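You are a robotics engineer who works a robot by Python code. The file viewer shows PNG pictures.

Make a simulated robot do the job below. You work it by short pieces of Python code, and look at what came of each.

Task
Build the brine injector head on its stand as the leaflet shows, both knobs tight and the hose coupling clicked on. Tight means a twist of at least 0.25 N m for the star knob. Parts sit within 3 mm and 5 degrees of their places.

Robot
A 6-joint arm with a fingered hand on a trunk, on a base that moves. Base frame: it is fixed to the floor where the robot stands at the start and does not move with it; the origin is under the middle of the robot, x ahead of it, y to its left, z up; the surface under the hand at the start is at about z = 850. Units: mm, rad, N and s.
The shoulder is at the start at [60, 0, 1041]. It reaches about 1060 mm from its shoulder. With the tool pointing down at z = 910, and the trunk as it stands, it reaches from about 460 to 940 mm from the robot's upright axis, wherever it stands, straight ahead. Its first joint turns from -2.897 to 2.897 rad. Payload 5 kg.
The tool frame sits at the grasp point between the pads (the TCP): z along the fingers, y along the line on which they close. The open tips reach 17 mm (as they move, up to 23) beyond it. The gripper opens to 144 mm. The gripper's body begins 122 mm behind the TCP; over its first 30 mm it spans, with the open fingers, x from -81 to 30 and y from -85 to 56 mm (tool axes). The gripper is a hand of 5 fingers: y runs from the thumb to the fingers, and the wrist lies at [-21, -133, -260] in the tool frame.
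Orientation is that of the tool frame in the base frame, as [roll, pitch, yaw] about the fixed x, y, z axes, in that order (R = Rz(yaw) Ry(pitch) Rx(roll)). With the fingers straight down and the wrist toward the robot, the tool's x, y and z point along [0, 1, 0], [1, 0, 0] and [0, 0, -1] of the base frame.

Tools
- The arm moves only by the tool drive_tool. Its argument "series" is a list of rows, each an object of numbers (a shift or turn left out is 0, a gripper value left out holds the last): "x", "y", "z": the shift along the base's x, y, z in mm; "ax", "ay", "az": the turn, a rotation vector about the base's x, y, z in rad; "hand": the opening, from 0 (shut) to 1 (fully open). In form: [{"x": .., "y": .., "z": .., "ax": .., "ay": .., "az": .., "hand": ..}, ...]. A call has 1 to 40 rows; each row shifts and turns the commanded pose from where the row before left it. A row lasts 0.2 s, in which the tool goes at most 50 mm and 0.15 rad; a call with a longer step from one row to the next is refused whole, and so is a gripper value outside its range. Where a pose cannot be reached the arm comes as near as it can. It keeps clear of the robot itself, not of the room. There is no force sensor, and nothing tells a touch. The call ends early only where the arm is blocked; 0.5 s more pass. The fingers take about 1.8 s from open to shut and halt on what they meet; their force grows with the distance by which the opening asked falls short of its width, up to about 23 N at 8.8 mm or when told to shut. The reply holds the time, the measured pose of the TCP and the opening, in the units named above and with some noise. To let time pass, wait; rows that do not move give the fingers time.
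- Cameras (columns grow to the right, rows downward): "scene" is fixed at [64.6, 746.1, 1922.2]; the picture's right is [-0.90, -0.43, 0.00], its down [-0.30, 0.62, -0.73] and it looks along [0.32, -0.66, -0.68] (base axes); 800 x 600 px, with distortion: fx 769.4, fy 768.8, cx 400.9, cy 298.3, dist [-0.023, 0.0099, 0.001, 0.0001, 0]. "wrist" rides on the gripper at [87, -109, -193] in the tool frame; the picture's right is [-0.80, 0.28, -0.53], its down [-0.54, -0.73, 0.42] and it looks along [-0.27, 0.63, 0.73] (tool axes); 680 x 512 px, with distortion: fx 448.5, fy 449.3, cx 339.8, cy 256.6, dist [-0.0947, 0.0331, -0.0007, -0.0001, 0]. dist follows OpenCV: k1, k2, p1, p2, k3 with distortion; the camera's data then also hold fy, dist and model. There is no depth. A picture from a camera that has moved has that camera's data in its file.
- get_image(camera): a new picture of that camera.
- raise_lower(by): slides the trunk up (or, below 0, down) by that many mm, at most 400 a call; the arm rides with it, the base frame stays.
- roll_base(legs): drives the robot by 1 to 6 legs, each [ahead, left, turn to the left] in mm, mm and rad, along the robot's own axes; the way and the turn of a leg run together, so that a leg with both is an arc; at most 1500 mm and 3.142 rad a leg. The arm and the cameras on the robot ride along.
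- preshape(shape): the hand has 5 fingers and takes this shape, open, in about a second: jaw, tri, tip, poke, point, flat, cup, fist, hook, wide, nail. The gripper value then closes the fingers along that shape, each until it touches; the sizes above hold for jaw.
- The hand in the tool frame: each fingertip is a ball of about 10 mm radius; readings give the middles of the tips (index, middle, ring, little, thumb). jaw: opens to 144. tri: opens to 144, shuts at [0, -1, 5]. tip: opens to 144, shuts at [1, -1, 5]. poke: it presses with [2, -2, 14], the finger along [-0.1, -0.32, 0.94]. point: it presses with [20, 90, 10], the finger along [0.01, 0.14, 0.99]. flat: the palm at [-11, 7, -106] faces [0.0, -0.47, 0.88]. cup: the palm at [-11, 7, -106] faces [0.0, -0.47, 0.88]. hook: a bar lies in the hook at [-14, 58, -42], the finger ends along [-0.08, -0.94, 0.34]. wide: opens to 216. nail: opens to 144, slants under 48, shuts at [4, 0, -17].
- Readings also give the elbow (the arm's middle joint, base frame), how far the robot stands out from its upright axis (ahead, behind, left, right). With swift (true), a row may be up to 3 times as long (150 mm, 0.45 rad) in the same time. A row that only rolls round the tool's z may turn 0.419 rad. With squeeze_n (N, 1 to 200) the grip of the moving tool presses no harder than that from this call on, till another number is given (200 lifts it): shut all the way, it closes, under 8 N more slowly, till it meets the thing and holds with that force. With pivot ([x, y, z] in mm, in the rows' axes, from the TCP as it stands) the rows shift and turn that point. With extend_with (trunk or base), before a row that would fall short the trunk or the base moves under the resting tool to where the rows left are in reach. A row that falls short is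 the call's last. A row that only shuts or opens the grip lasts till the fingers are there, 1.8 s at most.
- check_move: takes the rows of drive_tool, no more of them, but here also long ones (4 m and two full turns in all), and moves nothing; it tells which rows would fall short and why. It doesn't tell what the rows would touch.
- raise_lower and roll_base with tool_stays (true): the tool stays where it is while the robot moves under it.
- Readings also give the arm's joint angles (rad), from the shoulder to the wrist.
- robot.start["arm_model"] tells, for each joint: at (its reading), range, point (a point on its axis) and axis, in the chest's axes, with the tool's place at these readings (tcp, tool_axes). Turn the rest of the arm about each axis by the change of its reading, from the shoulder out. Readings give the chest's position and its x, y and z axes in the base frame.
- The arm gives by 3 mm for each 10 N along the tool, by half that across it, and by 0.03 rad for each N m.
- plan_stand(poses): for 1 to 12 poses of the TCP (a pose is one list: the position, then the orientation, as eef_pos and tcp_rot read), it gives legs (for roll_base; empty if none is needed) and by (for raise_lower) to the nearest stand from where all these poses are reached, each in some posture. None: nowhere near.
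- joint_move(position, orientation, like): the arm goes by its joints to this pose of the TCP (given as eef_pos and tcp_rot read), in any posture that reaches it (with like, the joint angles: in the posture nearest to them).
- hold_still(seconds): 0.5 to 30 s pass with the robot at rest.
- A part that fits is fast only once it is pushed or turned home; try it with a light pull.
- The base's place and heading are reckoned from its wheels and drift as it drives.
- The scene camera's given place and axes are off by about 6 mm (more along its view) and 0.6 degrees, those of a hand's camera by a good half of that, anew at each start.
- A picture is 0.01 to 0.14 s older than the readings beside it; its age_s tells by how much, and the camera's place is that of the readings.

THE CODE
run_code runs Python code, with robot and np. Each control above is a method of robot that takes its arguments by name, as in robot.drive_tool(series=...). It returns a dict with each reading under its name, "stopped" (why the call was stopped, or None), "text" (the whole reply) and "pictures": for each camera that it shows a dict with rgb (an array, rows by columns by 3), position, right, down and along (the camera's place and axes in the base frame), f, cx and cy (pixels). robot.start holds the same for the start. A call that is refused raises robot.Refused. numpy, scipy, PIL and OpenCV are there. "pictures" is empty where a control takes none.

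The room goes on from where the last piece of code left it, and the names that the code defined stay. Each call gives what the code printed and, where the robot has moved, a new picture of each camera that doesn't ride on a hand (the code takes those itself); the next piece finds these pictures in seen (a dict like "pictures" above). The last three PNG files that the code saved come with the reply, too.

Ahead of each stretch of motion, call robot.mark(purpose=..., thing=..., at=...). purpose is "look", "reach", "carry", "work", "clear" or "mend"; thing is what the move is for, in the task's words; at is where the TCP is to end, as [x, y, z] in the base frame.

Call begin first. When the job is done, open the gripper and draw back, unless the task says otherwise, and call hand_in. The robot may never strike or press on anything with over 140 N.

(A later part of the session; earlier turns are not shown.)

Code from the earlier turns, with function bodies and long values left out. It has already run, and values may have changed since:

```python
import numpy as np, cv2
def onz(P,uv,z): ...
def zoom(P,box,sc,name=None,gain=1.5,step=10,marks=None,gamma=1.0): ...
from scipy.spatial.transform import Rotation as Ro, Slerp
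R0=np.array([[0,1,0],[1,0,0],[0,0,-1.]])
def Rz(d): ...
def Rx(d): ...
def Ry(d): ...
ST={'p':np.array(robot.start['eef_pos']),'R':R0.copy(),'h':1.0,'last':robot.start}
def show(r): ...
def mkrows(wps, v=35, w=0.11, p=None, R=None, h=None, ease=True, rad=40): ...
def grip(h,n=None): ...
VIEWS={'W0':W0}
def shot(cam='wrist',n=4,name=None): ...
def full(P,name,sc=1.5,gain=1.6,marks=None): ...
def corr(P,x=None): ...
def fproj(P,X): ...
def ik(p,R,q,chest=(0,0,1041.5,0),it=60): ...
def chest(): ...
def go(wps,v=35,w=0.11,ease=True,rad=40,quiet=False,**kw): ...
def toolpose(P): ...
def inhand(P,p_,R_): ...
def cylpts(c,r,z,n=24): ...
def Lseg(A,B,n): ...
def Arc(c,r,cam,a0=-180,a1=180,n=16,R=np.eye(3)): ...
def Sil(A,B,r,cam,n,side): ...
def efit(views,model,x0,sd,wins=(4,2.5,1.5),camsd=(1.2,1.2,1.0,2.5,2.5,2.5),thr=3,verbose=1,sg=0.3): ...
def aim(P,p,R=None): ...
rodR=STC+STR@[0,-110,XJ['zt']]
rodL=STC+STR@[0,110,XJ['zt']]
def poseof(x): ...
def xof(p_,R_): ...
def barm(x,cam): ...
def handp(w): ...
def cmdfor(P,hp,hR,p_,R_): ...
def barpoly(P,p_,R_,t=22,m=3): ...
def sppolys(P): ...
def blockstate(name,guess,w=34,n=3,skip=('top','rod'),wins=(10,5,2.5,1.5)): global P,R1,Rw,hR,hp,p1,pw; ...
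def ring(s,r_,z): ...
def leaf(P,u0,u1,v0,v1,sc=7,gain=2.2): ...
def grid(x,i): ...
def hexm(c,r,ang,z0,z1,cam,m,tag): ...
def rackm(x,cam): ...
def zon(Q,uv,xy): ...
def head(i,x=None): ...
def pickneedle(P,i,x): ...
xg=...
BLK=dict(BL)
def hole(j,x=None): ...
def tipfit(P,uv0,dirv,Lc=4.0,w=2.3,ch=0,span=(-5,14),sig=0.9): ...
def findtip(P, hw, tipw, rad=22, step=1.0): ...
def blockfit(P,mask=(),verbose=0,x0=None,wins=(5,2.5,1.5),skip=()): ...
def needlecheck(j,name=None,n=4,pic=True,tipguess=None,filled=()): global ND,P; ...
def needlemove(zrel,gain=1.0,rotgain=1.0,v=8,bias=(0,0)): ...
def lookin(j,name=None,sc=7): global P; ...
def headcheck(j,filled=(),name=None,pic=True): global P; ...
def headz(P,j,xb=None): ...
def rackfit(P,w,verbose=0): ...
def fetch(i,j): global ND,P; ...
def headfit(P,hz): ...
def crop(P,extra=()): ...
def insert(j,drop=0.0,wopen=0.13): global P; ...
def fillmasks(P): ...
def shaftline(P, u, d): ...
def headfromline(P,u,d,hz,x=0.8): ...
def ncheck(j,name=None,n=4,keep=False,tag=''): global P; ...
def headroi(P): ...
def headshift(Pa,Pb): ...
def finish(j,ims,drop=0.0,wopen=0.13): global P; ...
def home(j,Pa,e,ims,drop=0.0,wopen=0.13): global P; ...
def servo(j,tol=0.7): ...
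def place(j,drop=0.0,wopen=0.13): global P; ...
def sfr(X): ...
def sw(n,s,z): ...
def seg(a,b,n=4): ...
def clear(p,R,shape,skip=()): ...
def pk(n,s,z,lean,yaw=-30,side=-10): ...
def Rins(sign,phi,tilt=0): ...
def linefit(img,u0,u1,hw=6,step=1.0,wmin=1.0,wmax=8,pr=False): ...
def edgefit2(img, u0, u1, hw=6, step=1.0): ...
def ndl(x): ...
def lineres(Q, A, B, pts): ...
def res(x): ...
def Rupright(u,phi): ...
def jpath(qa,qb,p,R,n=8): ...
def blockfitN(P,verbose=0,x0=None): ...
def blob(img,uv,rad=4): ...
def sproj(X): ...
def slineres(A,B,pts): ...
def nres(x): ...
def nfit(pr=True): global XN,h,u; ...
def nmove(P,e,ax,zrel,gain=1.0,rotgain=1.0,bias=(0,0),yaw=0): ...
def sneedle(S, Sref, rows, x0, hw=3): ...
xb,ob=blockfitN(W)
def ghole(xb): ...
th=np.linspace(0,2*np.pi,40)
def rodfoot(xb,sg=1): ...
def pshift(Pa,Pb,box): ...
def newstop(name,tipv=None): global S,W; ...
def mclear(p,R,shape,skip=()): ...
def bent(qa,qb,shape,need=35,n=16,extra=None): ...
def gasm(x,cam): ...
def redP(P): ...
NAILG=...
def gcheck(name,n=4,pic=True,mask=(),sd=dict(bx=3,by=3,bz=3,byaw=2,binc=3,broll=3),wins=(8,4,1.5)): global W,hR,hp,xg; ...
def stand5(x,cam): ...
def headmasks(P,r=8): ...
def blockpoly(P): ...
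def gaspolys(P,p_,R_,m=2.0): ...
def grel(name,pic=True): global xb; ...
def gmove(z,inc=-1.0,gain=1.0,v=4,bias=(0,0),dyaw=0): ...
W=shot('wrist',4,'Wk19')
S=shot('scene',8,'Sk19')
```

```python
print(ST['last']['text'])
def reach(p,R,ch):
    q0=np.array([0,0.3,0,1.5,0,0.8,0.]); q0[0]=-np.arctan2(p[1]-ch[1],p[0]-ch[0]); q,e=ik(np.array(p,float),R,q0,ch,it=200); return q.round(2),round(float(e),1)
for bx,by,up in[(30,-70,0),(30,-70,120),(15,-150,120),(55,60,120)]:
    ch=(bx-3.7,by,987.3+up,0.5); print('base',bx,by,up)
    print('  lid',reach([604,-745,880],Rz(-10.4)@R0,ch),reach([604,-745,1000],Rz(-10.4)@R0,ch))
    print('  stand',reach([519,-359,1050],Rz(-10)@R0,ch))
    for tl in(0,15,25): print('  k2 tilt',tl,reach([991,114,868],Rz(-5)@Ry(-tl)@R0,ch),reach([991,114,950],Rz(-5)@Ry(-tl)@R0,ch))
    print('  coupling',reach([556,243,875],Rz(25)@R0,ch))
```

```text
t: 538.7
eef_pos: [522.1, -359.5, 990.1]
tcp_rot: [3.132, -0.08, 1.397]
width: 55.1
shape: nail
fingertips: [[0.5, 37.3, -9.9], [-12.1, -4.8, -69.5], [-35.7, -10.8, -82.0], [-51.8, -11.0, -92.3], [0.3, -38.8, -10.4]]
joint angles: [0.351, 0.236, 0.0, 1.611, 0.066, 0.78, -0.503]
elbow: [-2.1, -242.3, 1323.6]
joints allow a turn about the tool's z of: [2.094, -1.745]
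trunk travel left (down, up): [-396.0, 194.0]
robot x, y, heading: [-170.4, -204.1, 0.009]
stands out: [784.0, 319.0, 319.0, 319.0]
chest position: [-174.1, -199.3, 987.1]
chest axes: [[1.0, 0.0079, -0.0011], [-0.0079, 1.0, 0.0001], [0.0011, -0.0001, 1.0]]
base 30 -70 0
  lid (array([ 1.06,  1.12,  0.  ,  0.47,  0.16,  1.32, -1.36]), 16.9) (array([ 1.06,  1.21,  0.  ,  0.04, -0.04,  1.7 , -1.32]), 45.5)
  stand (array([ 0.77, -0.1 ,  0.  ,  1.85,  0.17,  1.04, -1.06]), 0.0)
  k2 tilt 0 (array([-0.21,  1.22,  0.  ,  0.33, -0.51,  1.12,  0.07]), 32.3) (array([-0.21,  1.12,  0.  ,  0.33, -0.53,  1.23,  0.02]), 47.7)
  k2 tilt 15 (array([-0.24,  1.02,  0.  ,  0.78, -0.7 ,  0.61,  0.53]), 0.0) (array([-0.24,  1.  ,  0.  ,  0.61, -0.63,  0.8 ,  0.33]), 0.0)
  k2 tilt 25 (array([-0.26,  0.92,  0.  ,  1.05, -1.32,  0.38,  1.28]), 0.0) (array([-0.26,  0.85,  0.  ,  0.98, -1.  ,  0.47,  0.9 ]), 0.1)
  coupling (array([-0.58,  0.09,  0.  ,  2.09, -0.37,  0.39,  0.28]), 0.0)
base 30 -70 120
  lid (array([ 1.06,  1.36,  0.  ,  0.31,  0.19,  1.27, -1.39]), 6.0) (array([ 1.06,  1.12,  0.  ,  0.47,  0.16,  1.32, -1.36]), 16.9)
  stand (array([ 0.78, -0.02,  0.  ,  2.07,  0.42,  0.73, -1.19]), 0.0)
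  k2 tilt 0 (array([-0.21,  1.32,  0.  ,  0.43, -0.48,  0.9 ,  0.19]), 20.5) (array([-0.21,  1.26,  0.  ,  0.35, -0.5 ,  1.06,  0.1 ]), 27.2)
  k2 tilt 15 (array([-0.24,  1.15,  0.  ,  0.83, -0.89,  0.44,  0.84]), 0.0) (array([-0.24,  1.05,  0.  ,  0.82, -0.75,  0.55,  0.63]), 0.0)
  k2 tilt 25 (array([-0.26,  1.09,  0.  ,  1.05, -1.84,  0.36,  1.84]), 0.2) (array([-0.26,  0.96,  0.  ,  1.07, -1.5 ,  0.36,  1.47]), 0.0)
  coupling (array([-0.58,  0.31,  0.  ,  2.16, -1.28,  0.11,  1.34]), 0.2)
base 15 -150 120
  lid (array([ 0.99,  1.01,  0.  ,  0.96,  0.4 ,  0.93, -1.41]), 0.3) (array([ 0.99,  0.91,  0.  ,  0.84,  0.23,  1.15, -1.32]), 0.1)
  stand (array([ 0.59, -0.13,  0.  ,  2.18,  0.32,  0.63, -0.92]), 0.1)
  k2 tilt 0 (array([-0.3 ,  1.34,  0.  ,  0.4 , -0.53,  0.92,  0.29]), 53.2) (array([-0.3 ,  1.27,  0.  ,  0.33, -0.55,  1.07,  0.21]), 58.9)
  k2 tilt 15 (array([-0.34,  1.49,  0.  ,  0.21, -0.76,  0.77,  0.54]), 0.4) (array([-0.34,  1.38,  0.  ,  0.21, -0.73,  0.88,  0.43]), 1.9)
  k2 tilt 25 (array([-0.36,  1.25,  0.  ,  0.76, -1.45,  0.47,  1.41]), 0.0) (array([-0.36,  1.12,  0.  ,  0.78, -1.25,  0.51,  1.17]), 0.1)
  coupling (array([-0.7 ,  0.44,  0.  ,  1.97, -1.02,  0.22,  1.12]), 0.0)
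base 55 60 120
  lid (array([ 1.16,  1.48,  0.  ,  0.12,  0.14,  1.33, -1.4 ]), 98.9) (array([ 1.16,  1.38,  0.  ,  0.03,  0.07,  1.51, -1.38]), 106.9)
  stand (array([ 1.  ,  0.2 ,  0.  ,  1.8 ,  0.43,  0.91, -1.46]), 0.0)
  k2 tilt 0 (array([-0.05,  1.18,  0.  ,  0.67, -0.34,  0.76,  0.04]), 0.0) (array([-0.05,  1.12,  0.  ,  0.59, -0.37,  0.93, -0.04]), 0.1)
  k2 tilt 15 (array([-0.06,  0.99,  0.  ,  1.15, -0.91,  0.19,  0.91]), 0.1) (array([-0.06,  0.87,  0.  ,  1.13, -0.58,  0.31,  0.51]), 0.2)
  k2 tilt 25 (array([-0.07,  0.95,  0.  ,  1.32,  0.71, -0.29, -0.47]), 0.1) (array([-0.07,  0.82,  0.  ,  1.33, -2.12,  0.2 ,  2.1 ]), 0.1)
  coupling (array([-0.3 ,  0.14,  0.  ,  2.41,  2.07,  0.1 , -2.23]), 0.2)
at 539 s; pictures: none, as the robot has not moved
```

```python
RL=Rz(-10.4)@R0
wps=[(ST['p']+[0,0,85],None),([490,-560,1075],RL),([468,-745,975],RL)]
rows,_,_,_=mkrows(wps,v=40,w=0.1); t_=robot.check_move(series=rows)['text']; print(len(rows),t_[:80]); assert t_.startswith('every')
p=ST['p'].copy()
for r_ in rows:
    p=p+[r_['x'],r_['y'],r_['z']]; print(round(mclear(p,RL,'nail')),end=' ')
robot.mark(purpose='reach',thing='white lid',at=[604.,-745.,880.])
r=go(wps,v=40,w=0.1)
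r=robot.preshape(shape='tri'); ST['h']=1.0; ST['last']=r
p0=np.array(r['eef_pos']); r=robot.roll_base(legs=[[135,0,0]]); ST['p']=ST['p']+np.array(r['eef_pos'])-p0; show(r); print(r['text'][:60],chest())
W=shot('wrist',8,'Wl1'); S=shot('scene',8,'Sl1'); full(W,'a.png',1.5,1.4); zoom(S,(370,150,510,290),7,'c.png',gain=1.5)
```

```text
14 every row is in reach
fingertips at the last pose, as now bent (base frame): [[5
4 42 67 74 52 48 64 90 116 143 167 156 137 130 t 542.0 pos [ 466.4 -745.3  978.3] err [-1.6 -0.3  3.3] rot err mrad [ 6.  -0.5 -2.3] w 55.0 stop None
  tips [[0.6, 38.4, -10.6], [-12.1, -4.5, -66.8], [-34.5, -9.5, -77.0], [-51.4, -11.2, -88.1], [1.2, -39.3, -10.3]] q [0.892, 0.846, 0.0, 0.705, 0.086, 1.309, -1.168]
t 544.5 pos [ 604.6 -742.5  977.3] err [-1.6 -0.6  2.9] rot err mrad [ 5.  -0.3 -0.3] w 141.8 stop None
  tips [[12.3, 80.4, 5.3], [-11.6, 82.4, 4.5], [-34.5, -9.5, -77.0], [-51.4, -11.2, -88.1], [0.0, -82.5, 2.6]] q [0.89, 0.85, 0.0, 0.7, 0.082, 1.309, -1.166]
t: 544.5
eef_pos: [604.6, -742.5, 977.3]
tcp_rot: [-3.141, - (-38.6, -199.6, 987.9, np.float64(0.2864788975654116))
at 545 s; pictures: scene, a.png, c.png
```

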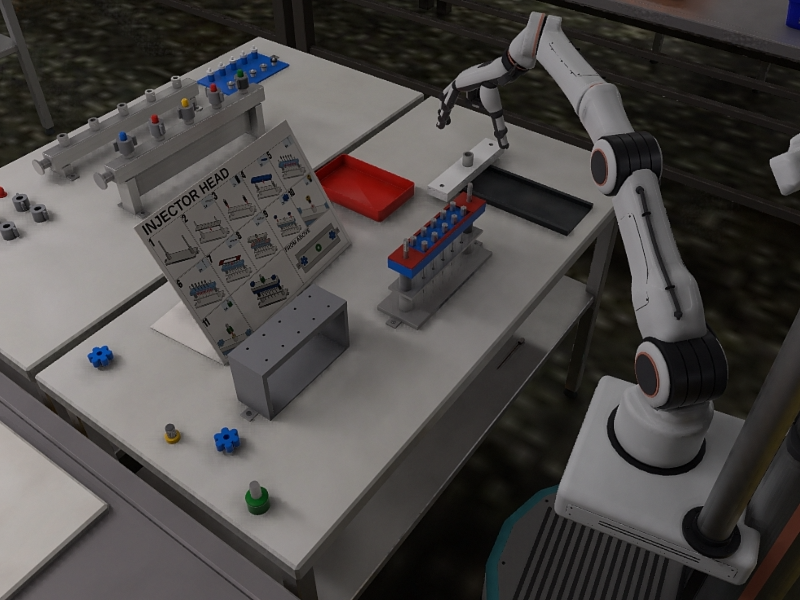

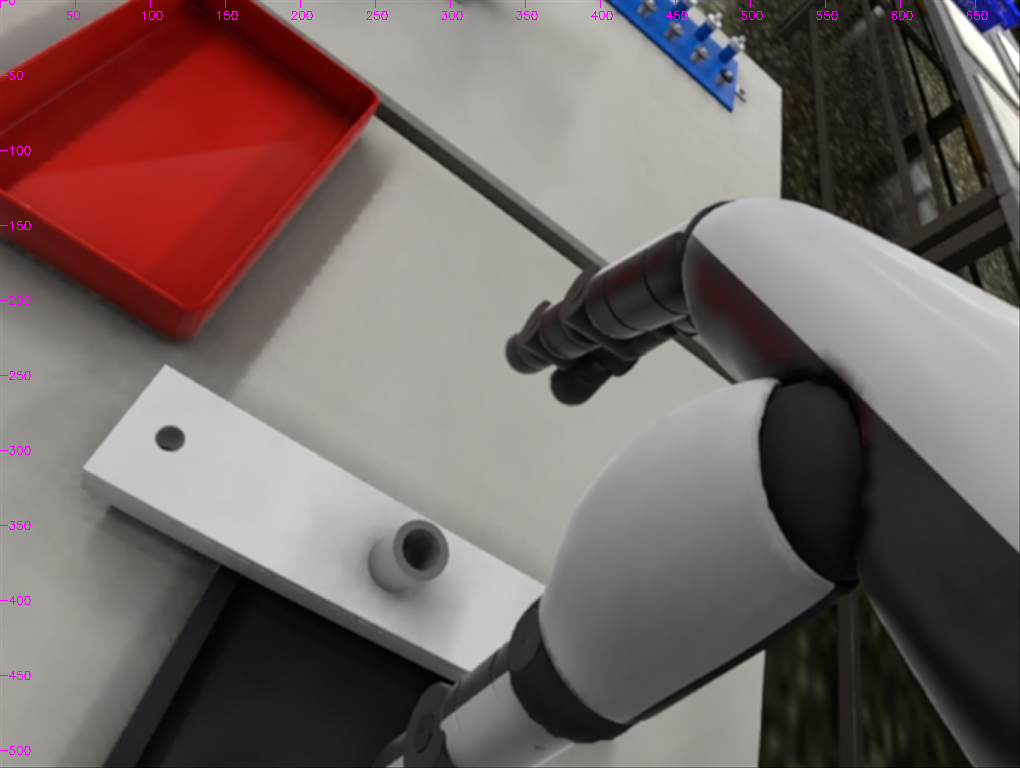

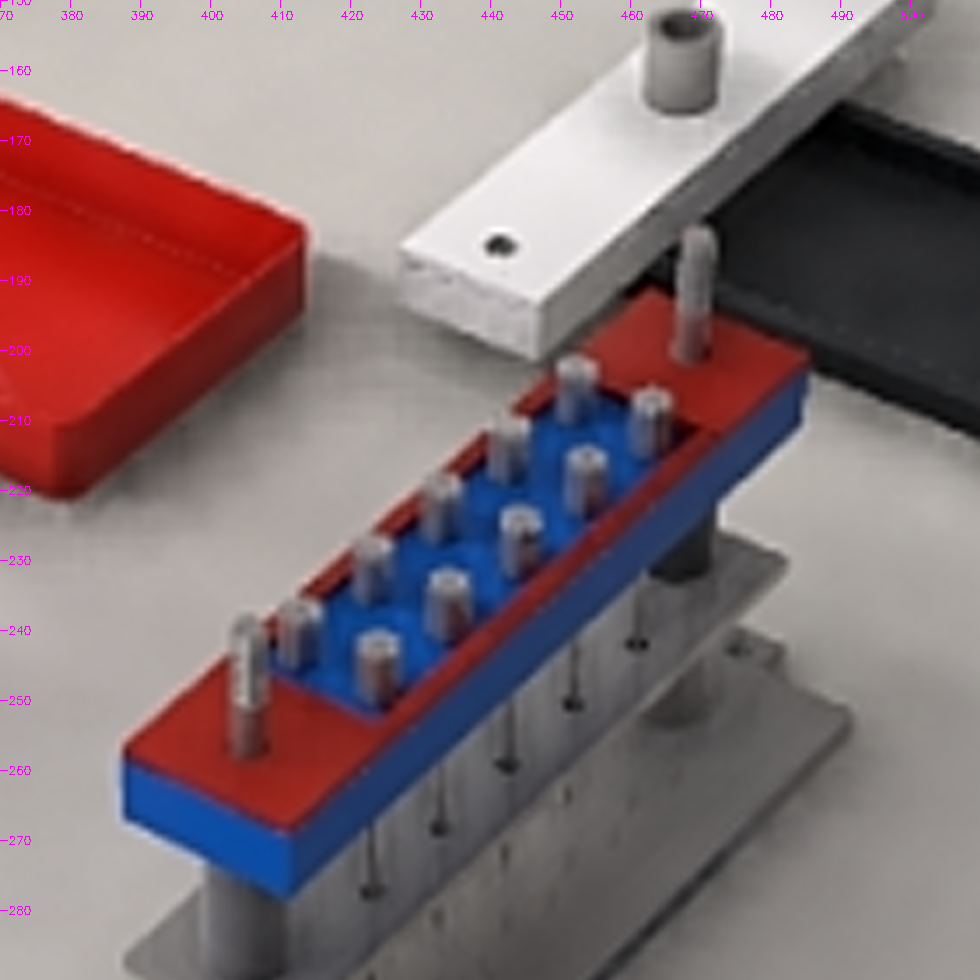

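```python
def lidm(x,cam):
    m=barm(x,cam); p_,R_=poseof(x); Wd=lambda n,s,z:p_+R_@[n,s,z]
    m['ptop']=Arc(Wd(x['pn'],x['ps'],x['ph']),x['pr'],cam,90,270,14,R_); m['pin']=Arc(Wd(x['pn'],x['ps'],x['ph']),x['pi'],cam,-180,180,18,R_); m['pfoot']=Arc(Wd(x['pn'],x['ps'],0),x['pr'],cam,-80,80,12,R_)
    for sd_ in(-1,1): m['pside%d'%sd_]=Sil(Wd(x['pn'],x['ps'],3),Wd(x['pn'],x['ps'],x['ph']-3),x['pr'],cam,6,sd_)
    return m
Q=corr(W); hl=np.ravel(onz(Q,(113.3,292.3),888)); c0=hl-Rz(-10.4)@[0,110,0]; print(c0)
for uv,z in [((110.5,243.5),888),((55,311.5),888),((360,388),888),((280.5,365.5),913)]: print(((np.ravel(onz(Q,uv,z))-c0)@Rz(-10.4)).round(1))
L0=dict(BLK,bx=c0[0],by=c0[1],bz=888.,byaw=-10.4,bt=24.,rs=0,pn=0.,ps=0.,ph=25.,pr=11.,pi=7.)
TRIW=np.array([[680,205],[600,165],[515,127],[470,130],[452,150],[385,175],[330,225],[335,255],[375,275],[355,395],[280,455],[245,512],[400,512],[500,457],[575,398],[645,512],[680,512]])
x,o=efit([dict(P=W,fix=True,mask=[TRIW],skip=('p',))],lidm,dict(L0),dict(bx=4,by=4,bz=3,byaw=2,bt=3),wins=(7,3,1.5),verbose=1)
x,o=efit([dict(P=W,fix=True,mask=[TRIW])],lidm,dict(x),dict(bx=1,by=1,bz=1,byaw=.5,bt=3,ph=4,pr=2,pi=2,rb=.5),wins=(6,3,1.5),verbose=1); LD=dict(x)
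zoom(W,(30,220,390,480),3,'a.png',gain=1.3,marks=o[0]['u'][o[0]['ok']],step=50)
```

```text
[ 609.29 -739.24  888.  ]
[ 27.3 129.6   0. ]
[-27.7 129.6   0. ]
[ 30.3 -74.5   0. ]
[ 2.9 -0.6 25. ]
  view 0 n 105 mad 0.1 [0. 0. 0. 0. 0. 0.]
  bx 611.28±0.12, by -739.15±0.05, bz 886.32±0.28, byaw -9.81±0.03, bt 24.65±0.22
  view 0 n 156 mad 0.19 [0. 0. 0. 0. 0. 0.]
  bx 610.70±0.06, by -739.34±0.04, bz 887.55±0.15, byaw -9.84±0.02, bt 24.02±0.19, rb 5.62±0.05, ph 28.26±0.15, pr 12.81±0.05, pi 8.73±0.05
at 545 s; pictures: a.png
```

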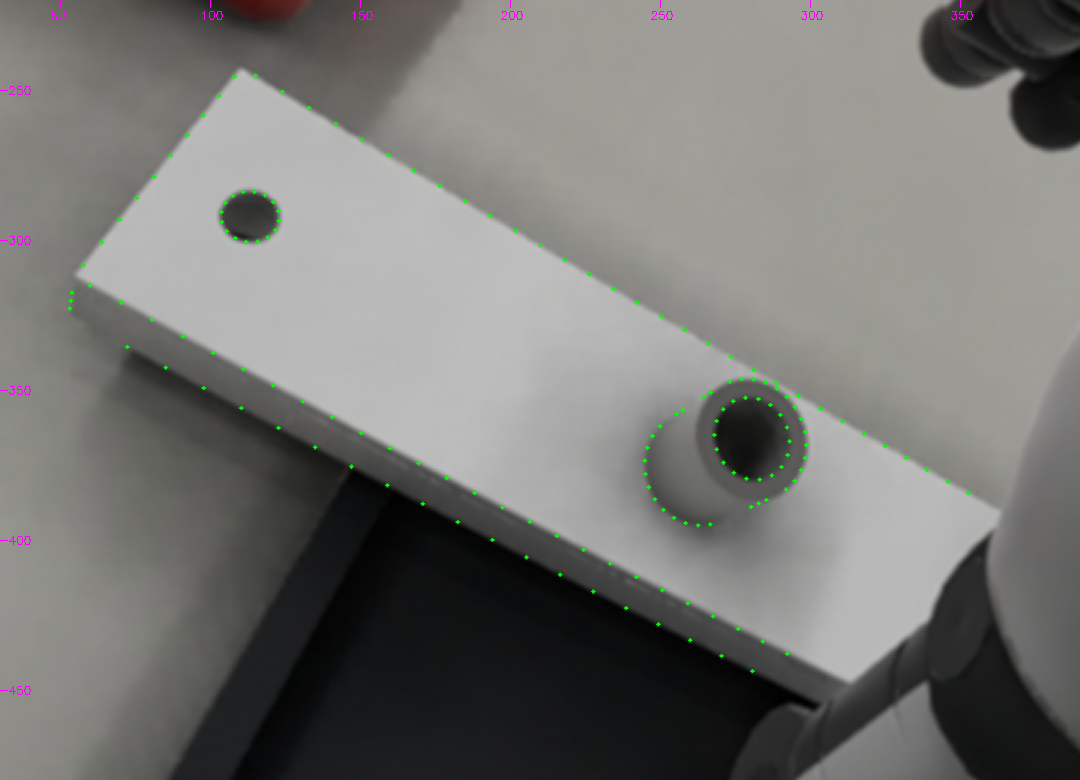

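```python
pl,Rl=poseof(LD); RL=Rz(LD['byaw'])@R0
p=np.r_[pl[:2],pl[2]-4.5]-RL@[1.5,0,0]
robot.mark(purpose='reach',thing='white lid',at=[float(v) for v in p])
cp,cR=aim(W,p,RL)
r=go([(cp+[0,0,35],cR,0.6),(cp,cR,0.58)],v=14,w=0.05,rad=10)
W=shot('wrist',6,'Wl2'); pt,Rt=toolpose(W)
x,o=efit([dict(P=W,fix=True,mask=[handp(84)])],lidm,dict(LD),dict(bx=3,by=3,bz=2,byaw=.7),wins=(7,3,1.5),verbose=1); print(((poseof(x)[0]-pt)@Rt).round(1),Ro.from_matrix(poseof(x)[1].T@Rt@R0.T).as_euler('ZXY',degrees=True).round(1))
full(W,'a.png',1.5,1.4,marks=o[0]['u'][o[0]['ok']])
```

```text
t 547.3 pos [ 612.1 -738.   884.8] err [-1.23  1.44  4.44] rot err mrad [ 0.9 -2.1 -2.5] w 83.2 stop None
  tips [[11.4, 51.2, 5.7], [-12.1, 51.6, 5.2], [-35.1, -9.9, -79.3], [-50.9, -12.1, -88.2], [0.1, -53.9, 4.2]] q [0.878, 0.86, 0.0, 0.908, 0.222, 1.066, -1.203]
  view 0 n 114 mad 0.29 [0. 0. 0. 0. 0. 0.]
  bx 611.84±0.05, by -738.28±0.03, bz 889.24±0.08, byaw -9.71±0.02
[ 0.1 -1.  -3.8] [-0.2  0.  -0.1]
at 547 s; pictures: scene, a.png
```

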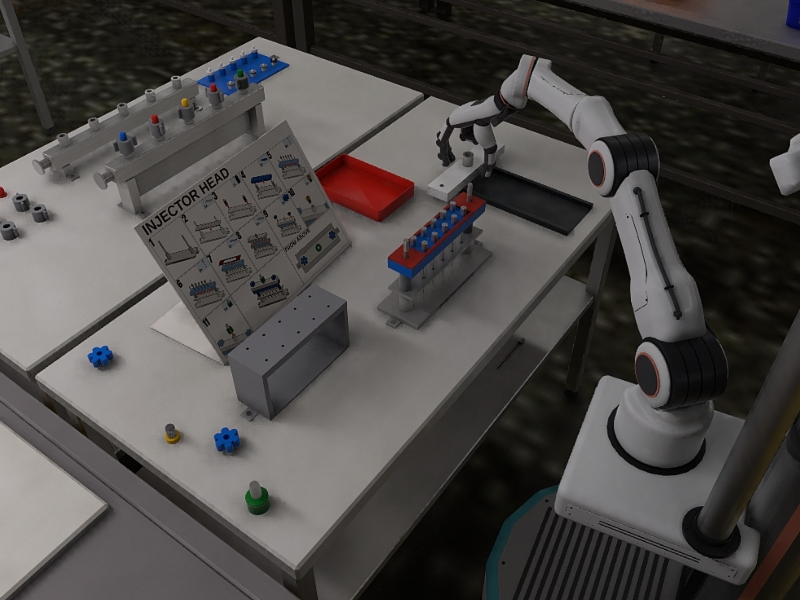

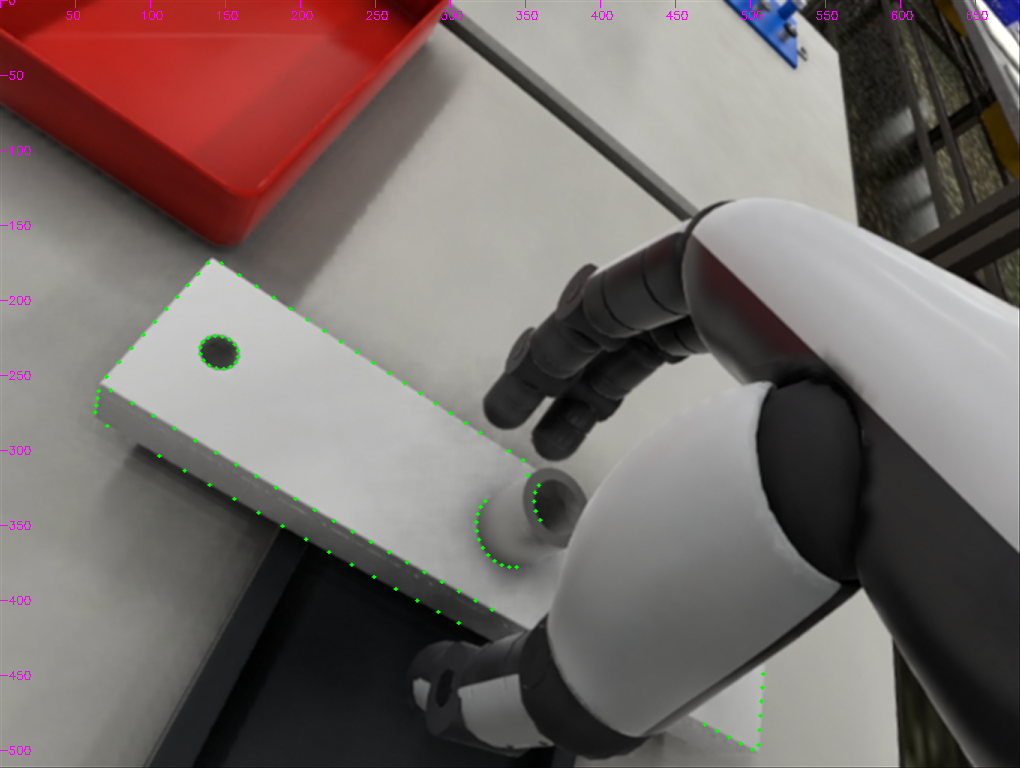

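```python
pl,Rl=poseof(x)
r=go([aim(W,pl-RL@[1.5,-0.5,-6.5],RL)],v=4,w=0.03)
r=grip(0,200)
W=shot('wrist',4,'Wl3'); pt,Rt=toolpose(W)
x,o=efit([dict(P=W,fix=True,mask=[handp(54)])],lidm,dict(x),dict(bx=3,by=3,bz=2,byaw=1.5,binc=1,broll=1.5),wins=(7,3,1.5),verbose=1); hp,hR=inhand(W,*poseof(x)); print(hp.round(1),Ro.from_matrix(R0@hR).as_euler('ZXY',degrees=True).round(2))
robot.mark(purpose='carry',thing='white lid',at=[519.,-359.,1010.])
r=go([(ST['p']+[0,0,25],None)],v=7)
def lcheck(name,n=4,pic=True,mask=(),sd=dict(bx=3,by=3,bz=3,byaw=2,binc=3,broll=3),wins=(8,4,1.5),skip=()):
    global W,hp,hR,xg
    W=shot('wrist',n,name); pt,Rt=toolpose(W); x0=dict(LD); x0.update(xof(pt+Rt@hp,Rt@hR))
    xg,o=efit([dict(P=W,fix=True,mask=[handp(54)]+list(mask),skip=skip)],lidm,x0,sd,wins=wins,verbose=0); hp,hR=inhand(W,*poseof(xg))
    print('in hand',hp.round(1),Ro.from_matrix(R0@hR).as_euler('ZXY',degrees=True).round(2),'world',{k:round(float(xg[k]),1) for k in('bx','by','bz','byaw','binc','broll')},'n',o[0]['ok'].sum())
    if pic: full(W,'a.png',1.5,1.4,marks=o[0]['u'][o[0]['ok']])
    return o[0]
o=lcheck('Wl4')
```

```text
t 547.7 pos [ 610.8 -740.7  881.5] err [-1.82  0.08  3.9 ] rot err mrad [ 1.  -3.8 -3.4] w 83.2 stop None
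  tips [[11.4, 51.2, 5.7], [-12.1, 51.6, 5.2], [-35.1, -9.9, -79.3], [-50.9, -12.1, -88.2], [0.1, -53.9, 4.2]] q [0.881, 0.86, 0.0, 0.913, 0.227, 1.063, -1.21]
t 549.8 pos [ 611.1 -740.3  881.3] err [-1.52  0.48  3.7 ] rot err mrad [ 1.  -3.8 -3.4] w 49.3 stop None
  tips [[12.1, 34.1, 6.6], [-12.7, 34.9, 6.4], [-35.4, -9.9, -86.7], [-51.4, -10.5, -95.3], [0.0, -36.7, 3.8]] q [0.881, 0.86, 0.0, 0.915, 0.229, 1.063, -1.211]
  view 0 n 106 mad 0.19 [0. 0. 0. 0. 0. 0.]
  bx 609.44±0.06, by -737.91±0.04, bz 887.46±0.09, byaw -9.71±0.04, binc -0.08±0.07, broll 0.48±0.09
[ 1.6 -0.9 -6.6] [ 0.08 -0.19  0.56]
t 551.1 pos [ 610.9 -741.1  906.3] err [-1.72 -0.32  3.7 ] rot err mrad [ 1.3 -1.6 -3.4] w 48.9 stop None
  tips [[12.1, 34.1, 6.6], [-12.7, 34.9, 6.4], [-35.0, -7.0, -93.0], [-52.6, -6.7, -99.1], [0.0, -36.7, 3.8]] q [0.881, 0.852, 0.0, 0.869, 0.188, 1.121, -1.194]
in hand [ 1.7 -0.8 -6.4] [0.02 0.19 0.66] world {'bx': 609.2, 'by': -737.8, 'bz': 912.0, 'byaw': -10.0, 'binc': 0.2, 'broll': 0.8} n 98
at 551 s; pictures: scene, a.png
```

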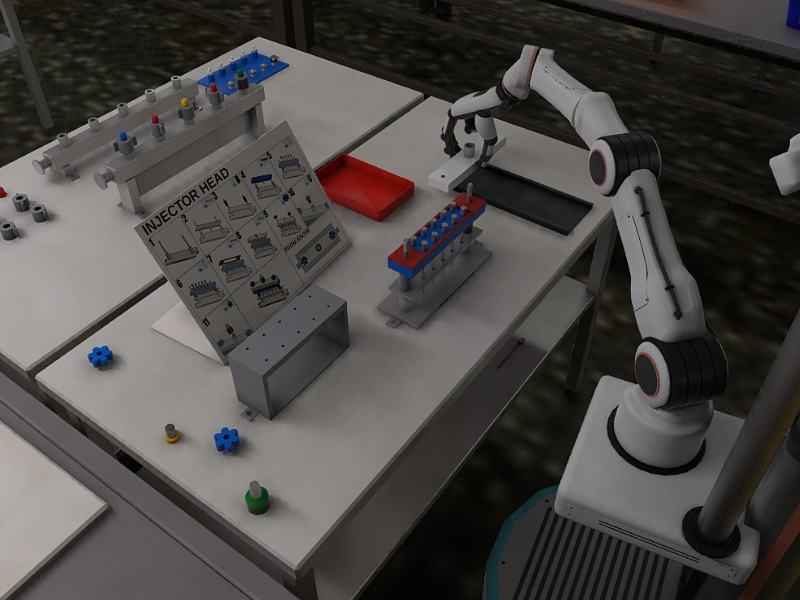

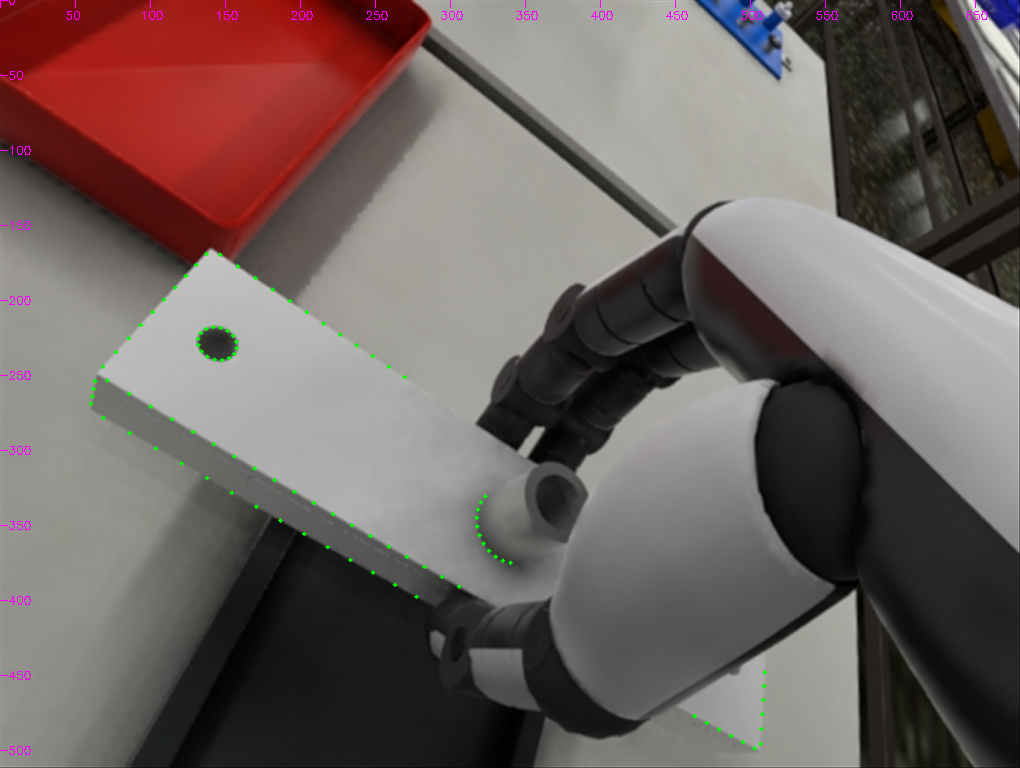

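```python
cp,cR=cmdfor(W,hp,hR,[519.5,-358,1073],Rz(-9.9))
wps=[([560,-690,cp[2]+12],cR),(cp+[0,0,10],cR),(cp,cR)]
rows,_,_,_=mkrows(wps,v=30,w=0.05,rad=45); t_=robot.check_move(series=rows)['text']; print(len(rows),t_[:80]); assert t_.startswith('every')
p=ST['p'].copy()
for r_ in rows:
    p=p+[r_['x'],r_['y'],r_['z']]; print(sfr(p).round(),end=' ')
r=go(wps,v=30,w=0.05,rad=45)
o=lcheck('Wl5'); S=shot('scene',8,'Sl5'); zoom(S,(370,140,510,290),6.5,'b.png',gain=1.5)
```

```text
19 every row is in reach
fingertips at the last pose, as now bent (base frame): [[5
[ 153. -358.  914.] [ 144. -352.  941.] [ 134. -345.  968.] [ 124. -339.  996.] [ 115. -332. 1023.] [ 105. -324. 1049.] [  96. -310. 1066.] [  88. -288. 1075.] [  79. -260. 1075.] [  71. -232. 1075.] [  63. -203. 1075.] [  54. -175. 1075.] [  46. -146. 1075.] [  38. -118. 1074.] [  30.  -89. 1074.] [  21.  -61. 1074.] [  13.  -32. 1074.] [   5.   -4. 1073.] [   4.   -2. 1064.] t 556.0 pos [ 520.7 -362.  1068.4] err [-2.3  -0.93  4.79] rot err mrad [ 1.3  2.4 -1.5] w 47.8 stop None
  tips [[12.7, 34.3, 5.7], [-11.3, 33.9, 6.4], [-35.4, -5.3, -93.3], [-52.6, -6.7, -99.1], [0.0, -36.7, 3.8]] q [0.426, -0.154, 0.0, 1.857, -0.047, 0.944, -0.59]
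in hand [ 1.6 -1.  -6.4] [0.65 0.24 0.52] world {'bx': 518.9, 'by': -359.5, 'bz': 1075.1, 'byaw': -9.1, 'binc': 0.0, 'broll': 0.1} n 109
at 556 s; pictures: scene, a.png, b.png
```

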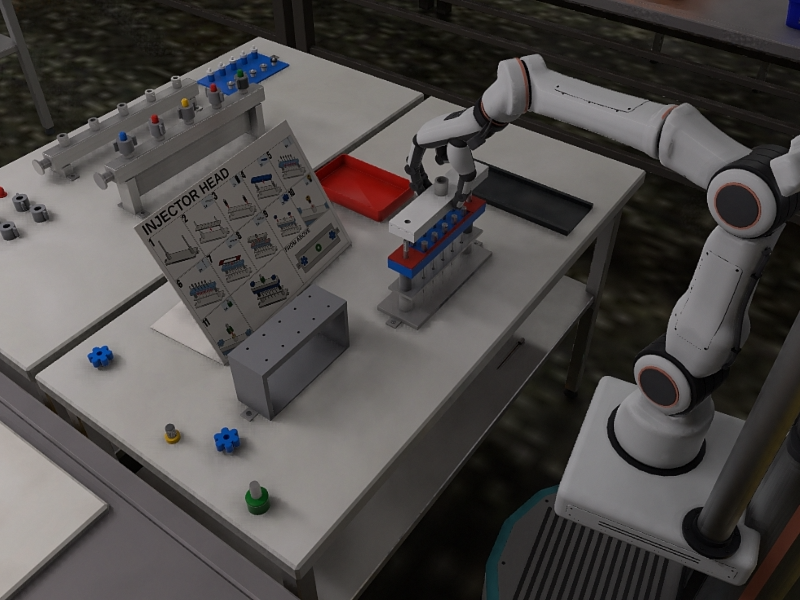

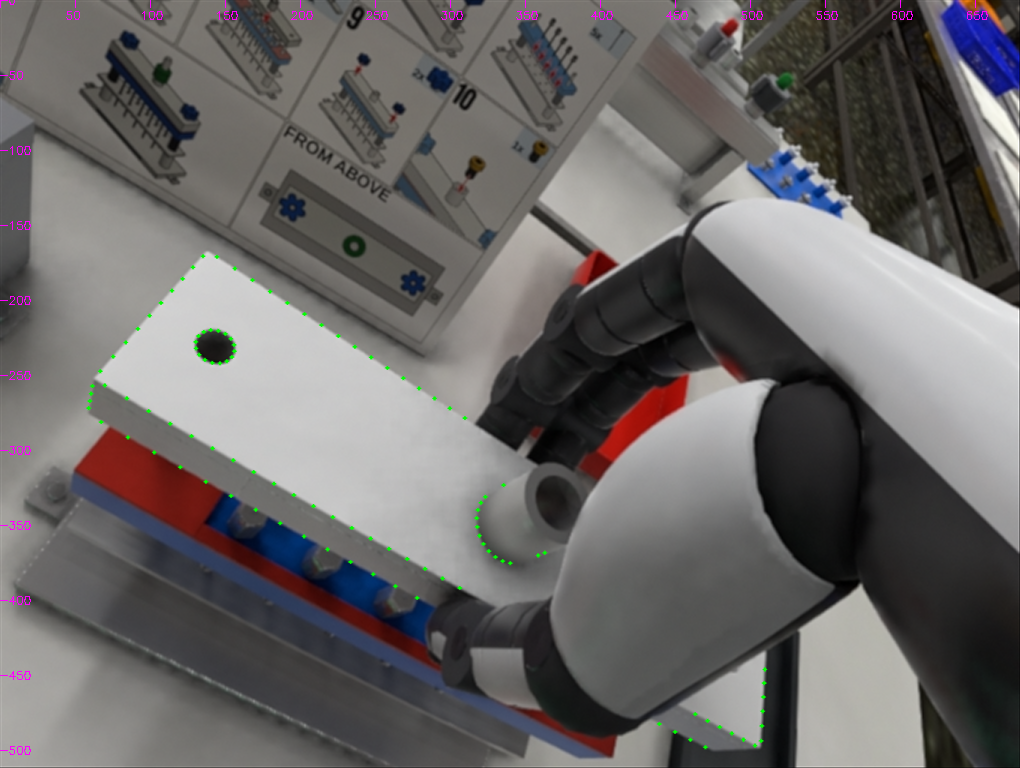

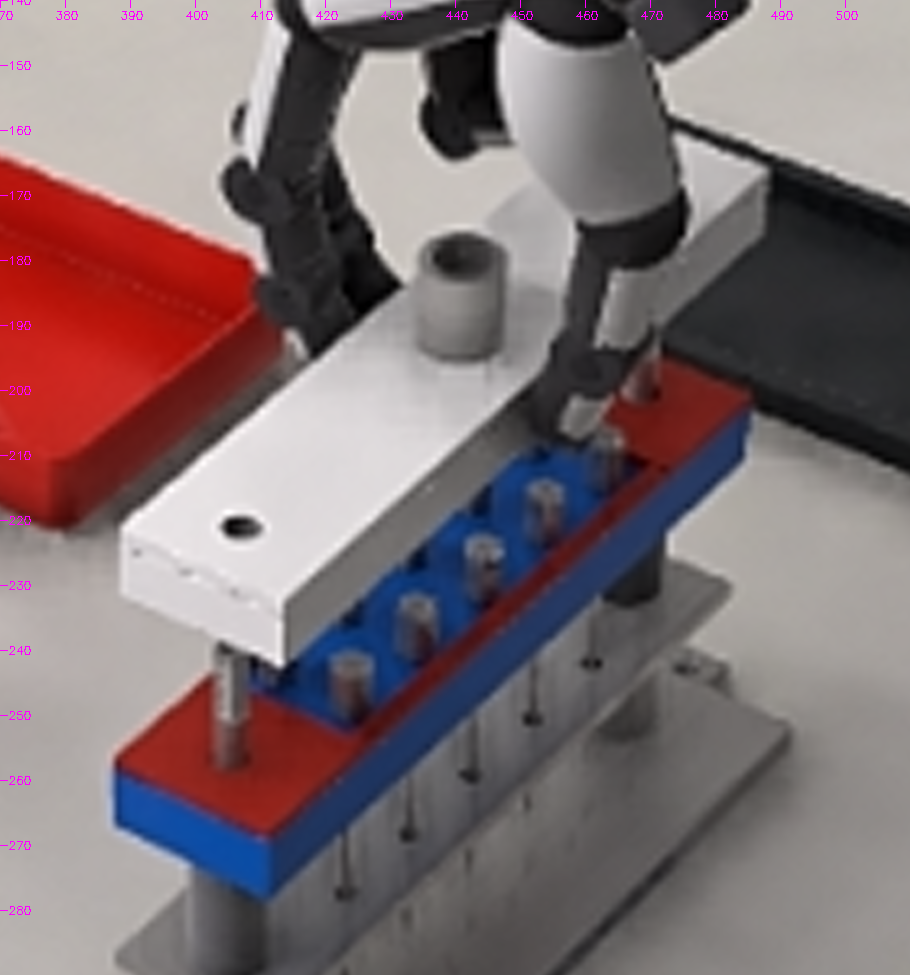

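```python
def bgm(x,cam):
    p_,R_=poseof(x); Wd=lambda n,s,z:p_+R_@[n,s,z]; a,b,t=x['bw'],x['bl'],x['bt']; g=x['gt']; m={}; gn,gs=x['gn'],x['gs']
    m['Efar']=Lseg(Wd(a+gn,-b,g),Wd(a+gn,b,g),40); m['EL']=Lseg(Wd(-a,b+gs,g),Wd(a,b+gs,g),20); m['ER']=Lseg(Wd(-a,-b+gs,g),Wd(a,-b+gs,g),20)
    m['Enear']=Lseg(Wd(-a,-b,0),Wd(-a,b,0),50); m['Ebot']=Lseg(Wd(-a,-b,-t),Wd(-a,b,-t),50); m['EvL']=Lseg(Wd(-a,b,-2),Wd(-a,b,2-t),5); m['EvR']=Lseg(Wd(-a,-b,-2),Wd(-a,-b,2-t),5)
    m['Bnear']=Lseg(Wd(x['Bn'],-138,x['Bz']),Wd(x['Bn'],138,x['Bz']),40)
    m['Wnear']=Lseg(Wd(-21.9+gn,-78,g),Wd(-21.9+gn,78,g),30)
    return m
BG=dict(BLK,gt=2.9,gn=0.,gs=0.,Bn=-49.7,Bz=-137.5)
P19=VIEWS['Wk19']
def rodmasks(P,r=8): return [cv2.convexHull(fproj(corr(P),np.vstack([cylpts(c,r,988),cylpts(c,r,1036)])).astype(np.float32))[:,0] for c in(rodL,rodR)]
x,o=efit([dict(P=P19,fix=True,mask=[NAILG,np.array([[295,385],[360,385],[360,470],[295,470]])]+headmasks(P19)+rodmasks(P19))],bgm,dict(BG),dict(bx=4,by=4,bz=2,byaw=.5,binc=.3,broll=.3,gn=.5,gs=.5,Bn=2),wins=(7,3,1.5),verbose=1)
pb_,Rb_=poseof(x); Q=corr(P19); top=fproj(Q,pb_+np.c_[4*np.cos(th),110+4*np.sin(th),45.4+0*th]@Rb_.T); foot=fproj(Q,pb_+np.c_[5*np.cos(th),110+5*np.sin(th),2.9+0*th]@Rb_.T)
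zoom(P19,(110,175,180,265),11,'b.png',gain=2.0,step=5,marks=np.vstack([top,foot])); full(P19,'a.png',1.5,1.6,marks=o[0]['u'][o[0]['ok']]); BG2=dict(x)
```

```text
view 0 n 140 mad 0.2 [0. 0. 0. 0. 0. 0.]
  bx 519.12±0.08, by -359.09±0.13, bz 990.32±0.14, byaw -10.04±0.05, binc -0.32±0.12, broll 0.56±0.12, gn 0.01±0.08, gs 0.16±0.08, Bn -47.30±0.29
at 556 s; pictures: b.png, a.png
```

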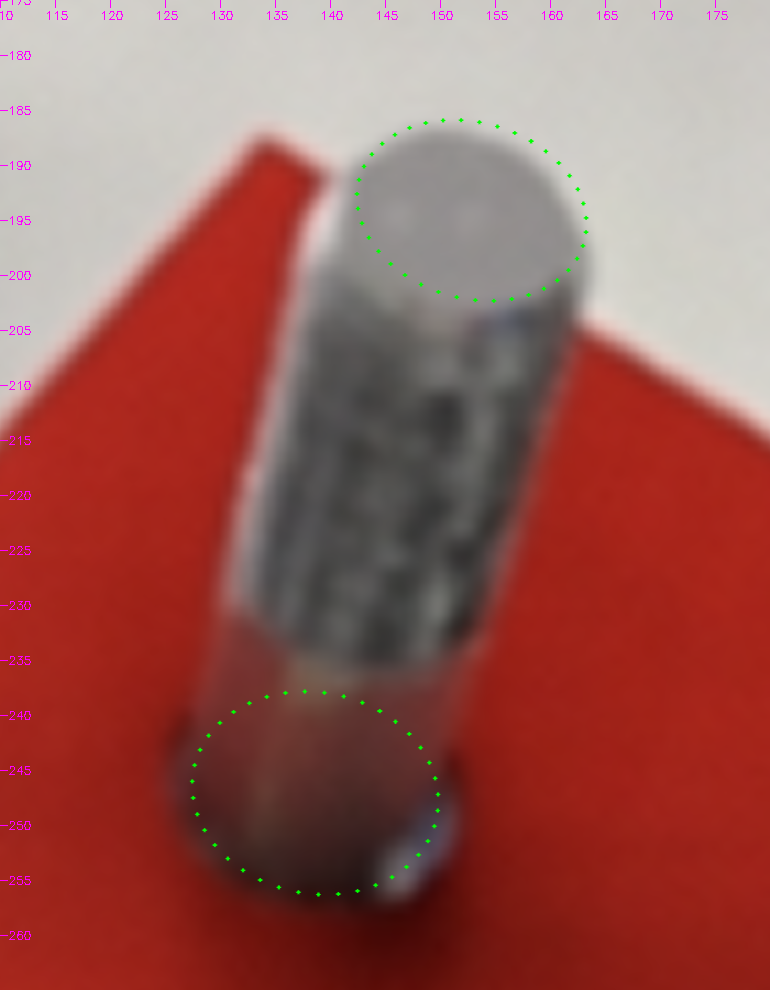

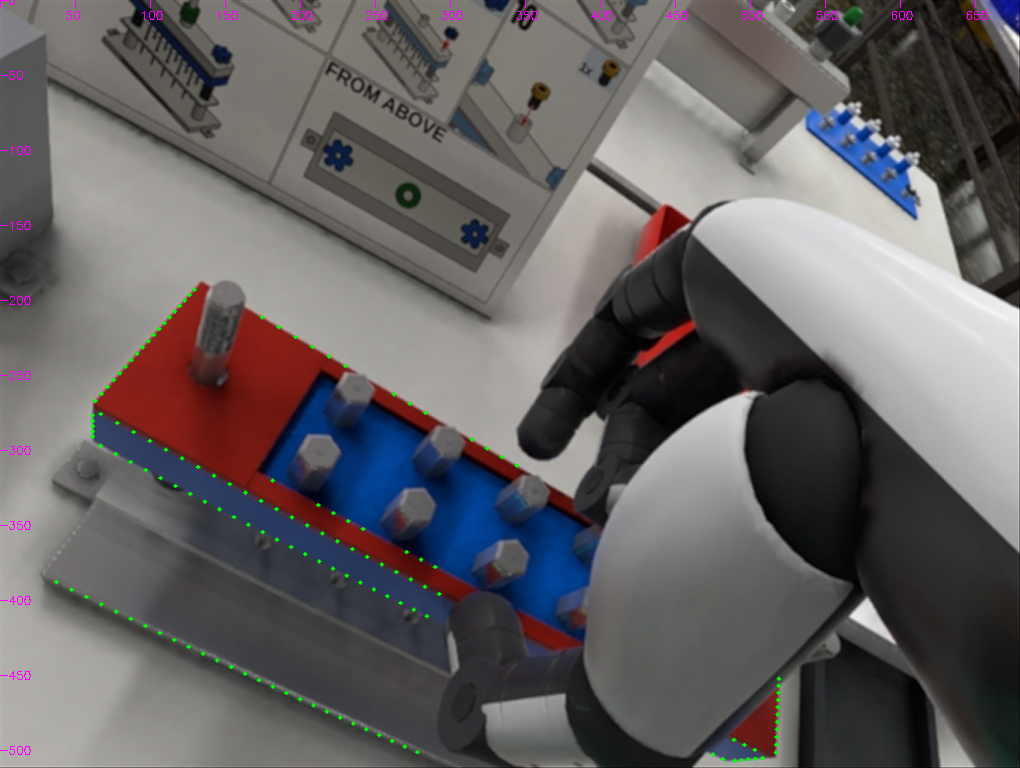

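```python
BG2.update(bx=519.,by=-358.5,bz=988.3,byaw=-10.0,binc=0.,broll=0.,Bn=-48.6)
def lrel(name,pic=True,n=6):
    global xb
    o=lcheck(name,n=n,pic=False,mask=rodmasks(W) if hp is not None and ST['p'][2]<1052 else ()); pg,Rg=poseof(xg)
    masks=[handp(54),barpoly(W,pg,Rg,24,m=1.5)]+headmasks(W,7)
    xb,ob=efit([dict(P=W,fix=True,mask=masks,skip=('Efar','Bnear'))],bgm,dict(BG2),dict(bx=4,by=4,bz=2,byaw=.5,binc=.25,broll=.2),wins=(7,3,1.5),verbose=0); ob=ob[0]
    pb_,Rb_=poseof(xb); Rb_=Rz(xb['byaw'])@Rx(xb['binc']); out=[]
    for k,s_ in(('L',110),('R',-110)):
        hh=(pg+Rg@[0,s_,-24]-pb_)@Rb_-[0,s_,0]; out.append(hh); print(' hole',k,'(n,s,z over block)',hh.round(2))
    print(' rel',Ro.from_matrix(Rb_.T@Rg).as_euler('ZXY',degrees=True).round(2),'block',{k:round(float(xb[k]),2) for k in('bx','by','bz','byaw','binc','broll')},ob['ok'].sum())
    if pic: full(W,'a.png',1.8,1.6,marks=np.vstack([o['u'][o['ok']],ob['u'][ob['ok']]]))
    return np.array(out)
H2=lrel('Wl5')
```

```text
in hand [ 1.6 -1.  -6.5] [0.66 0.26 0.54] world {'bx': 518.9, 'by': -359.5, 'bz': 1075.1, 'byaw': -9.1, 'binc': 0.0, 'broll': 0.2} n 108
 hole L (n,s,z over block) [-1.79 -2.03 61.13]
 hole R (n,s,z over block) [ 1.63 -2.01 61.44]
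 rel [ 0.89 -0.08  0.15] block {'bx': 519.28, 'by': -357.4, 'bz': 989.81, 'byaw': -9.96, 'binc': 0.11, 'broll': 0.84} 122
at 556 s; pictures: a.png
```

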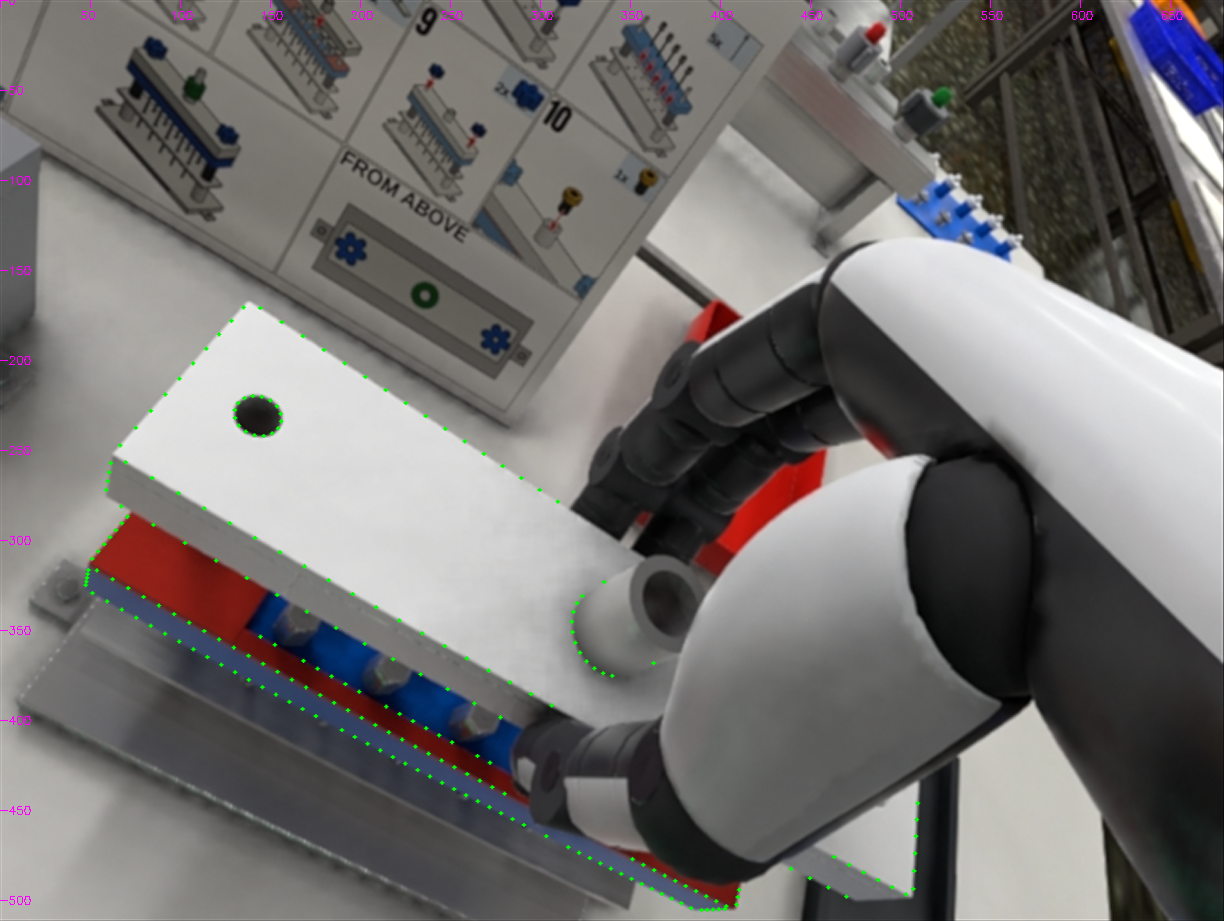

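```python
def lmove(z,gain=1.0,v=4,bias=(0,0.25),rg=None):
    pb_,Rb_=poseof(xb); pg,Rg=poseof(xg); Rz_=Rz(xb['byaw'])@Rx(xb['binc']*0.5); rg=gain if rg is None else rg
    und=pg+Rg@[0,0,-24]; tgt=pb_+Rz_@[bias[0],bias[1],z]; tgt[:2]=und[:2]+gain*(tgt[:2]-und[:2])
    Rt_=Ro.from_rotvec(rg*Ro.from_matrix(Rz_@Rg.T).as_rotvec()).as_matrix()@Rg
    return go([cmdfor(W,hp,hR,tgt+Rt_@[0,0,24],Rt_)],v=v,w=0.02,quiet=True)
r=lmove(50)
H2=lrel('Wl6'); S=shot('scene',12,'Sl6'); zoom(S,(380,215,440,285),13,'b.png',gain=1.5)
```

```text
in hand [ 1.7 -1.  -6.5] [0.56 0.27 0.6 ] world {'bx': 520.4, 'by': -357.1, 'bz': 1062.5, 'byaw': -10.1, 'binc': 0.3, 'broll': -0.3} n 107
 hole L (n,s,z over block) [ 0.5   0.96 49.19]
 hole R (n,s,z over block) [-0.46  0.97 48.94]
 rel [-0.25  0.06 -0.32] block {'bx': 520.41, 'by': -357.83, 'bz': 989.48, 'byaw': -9.89, 'binc': 0.19, 'broll': 0.72} 109
at 557 s; pictures: scene, a.png, b.png
```

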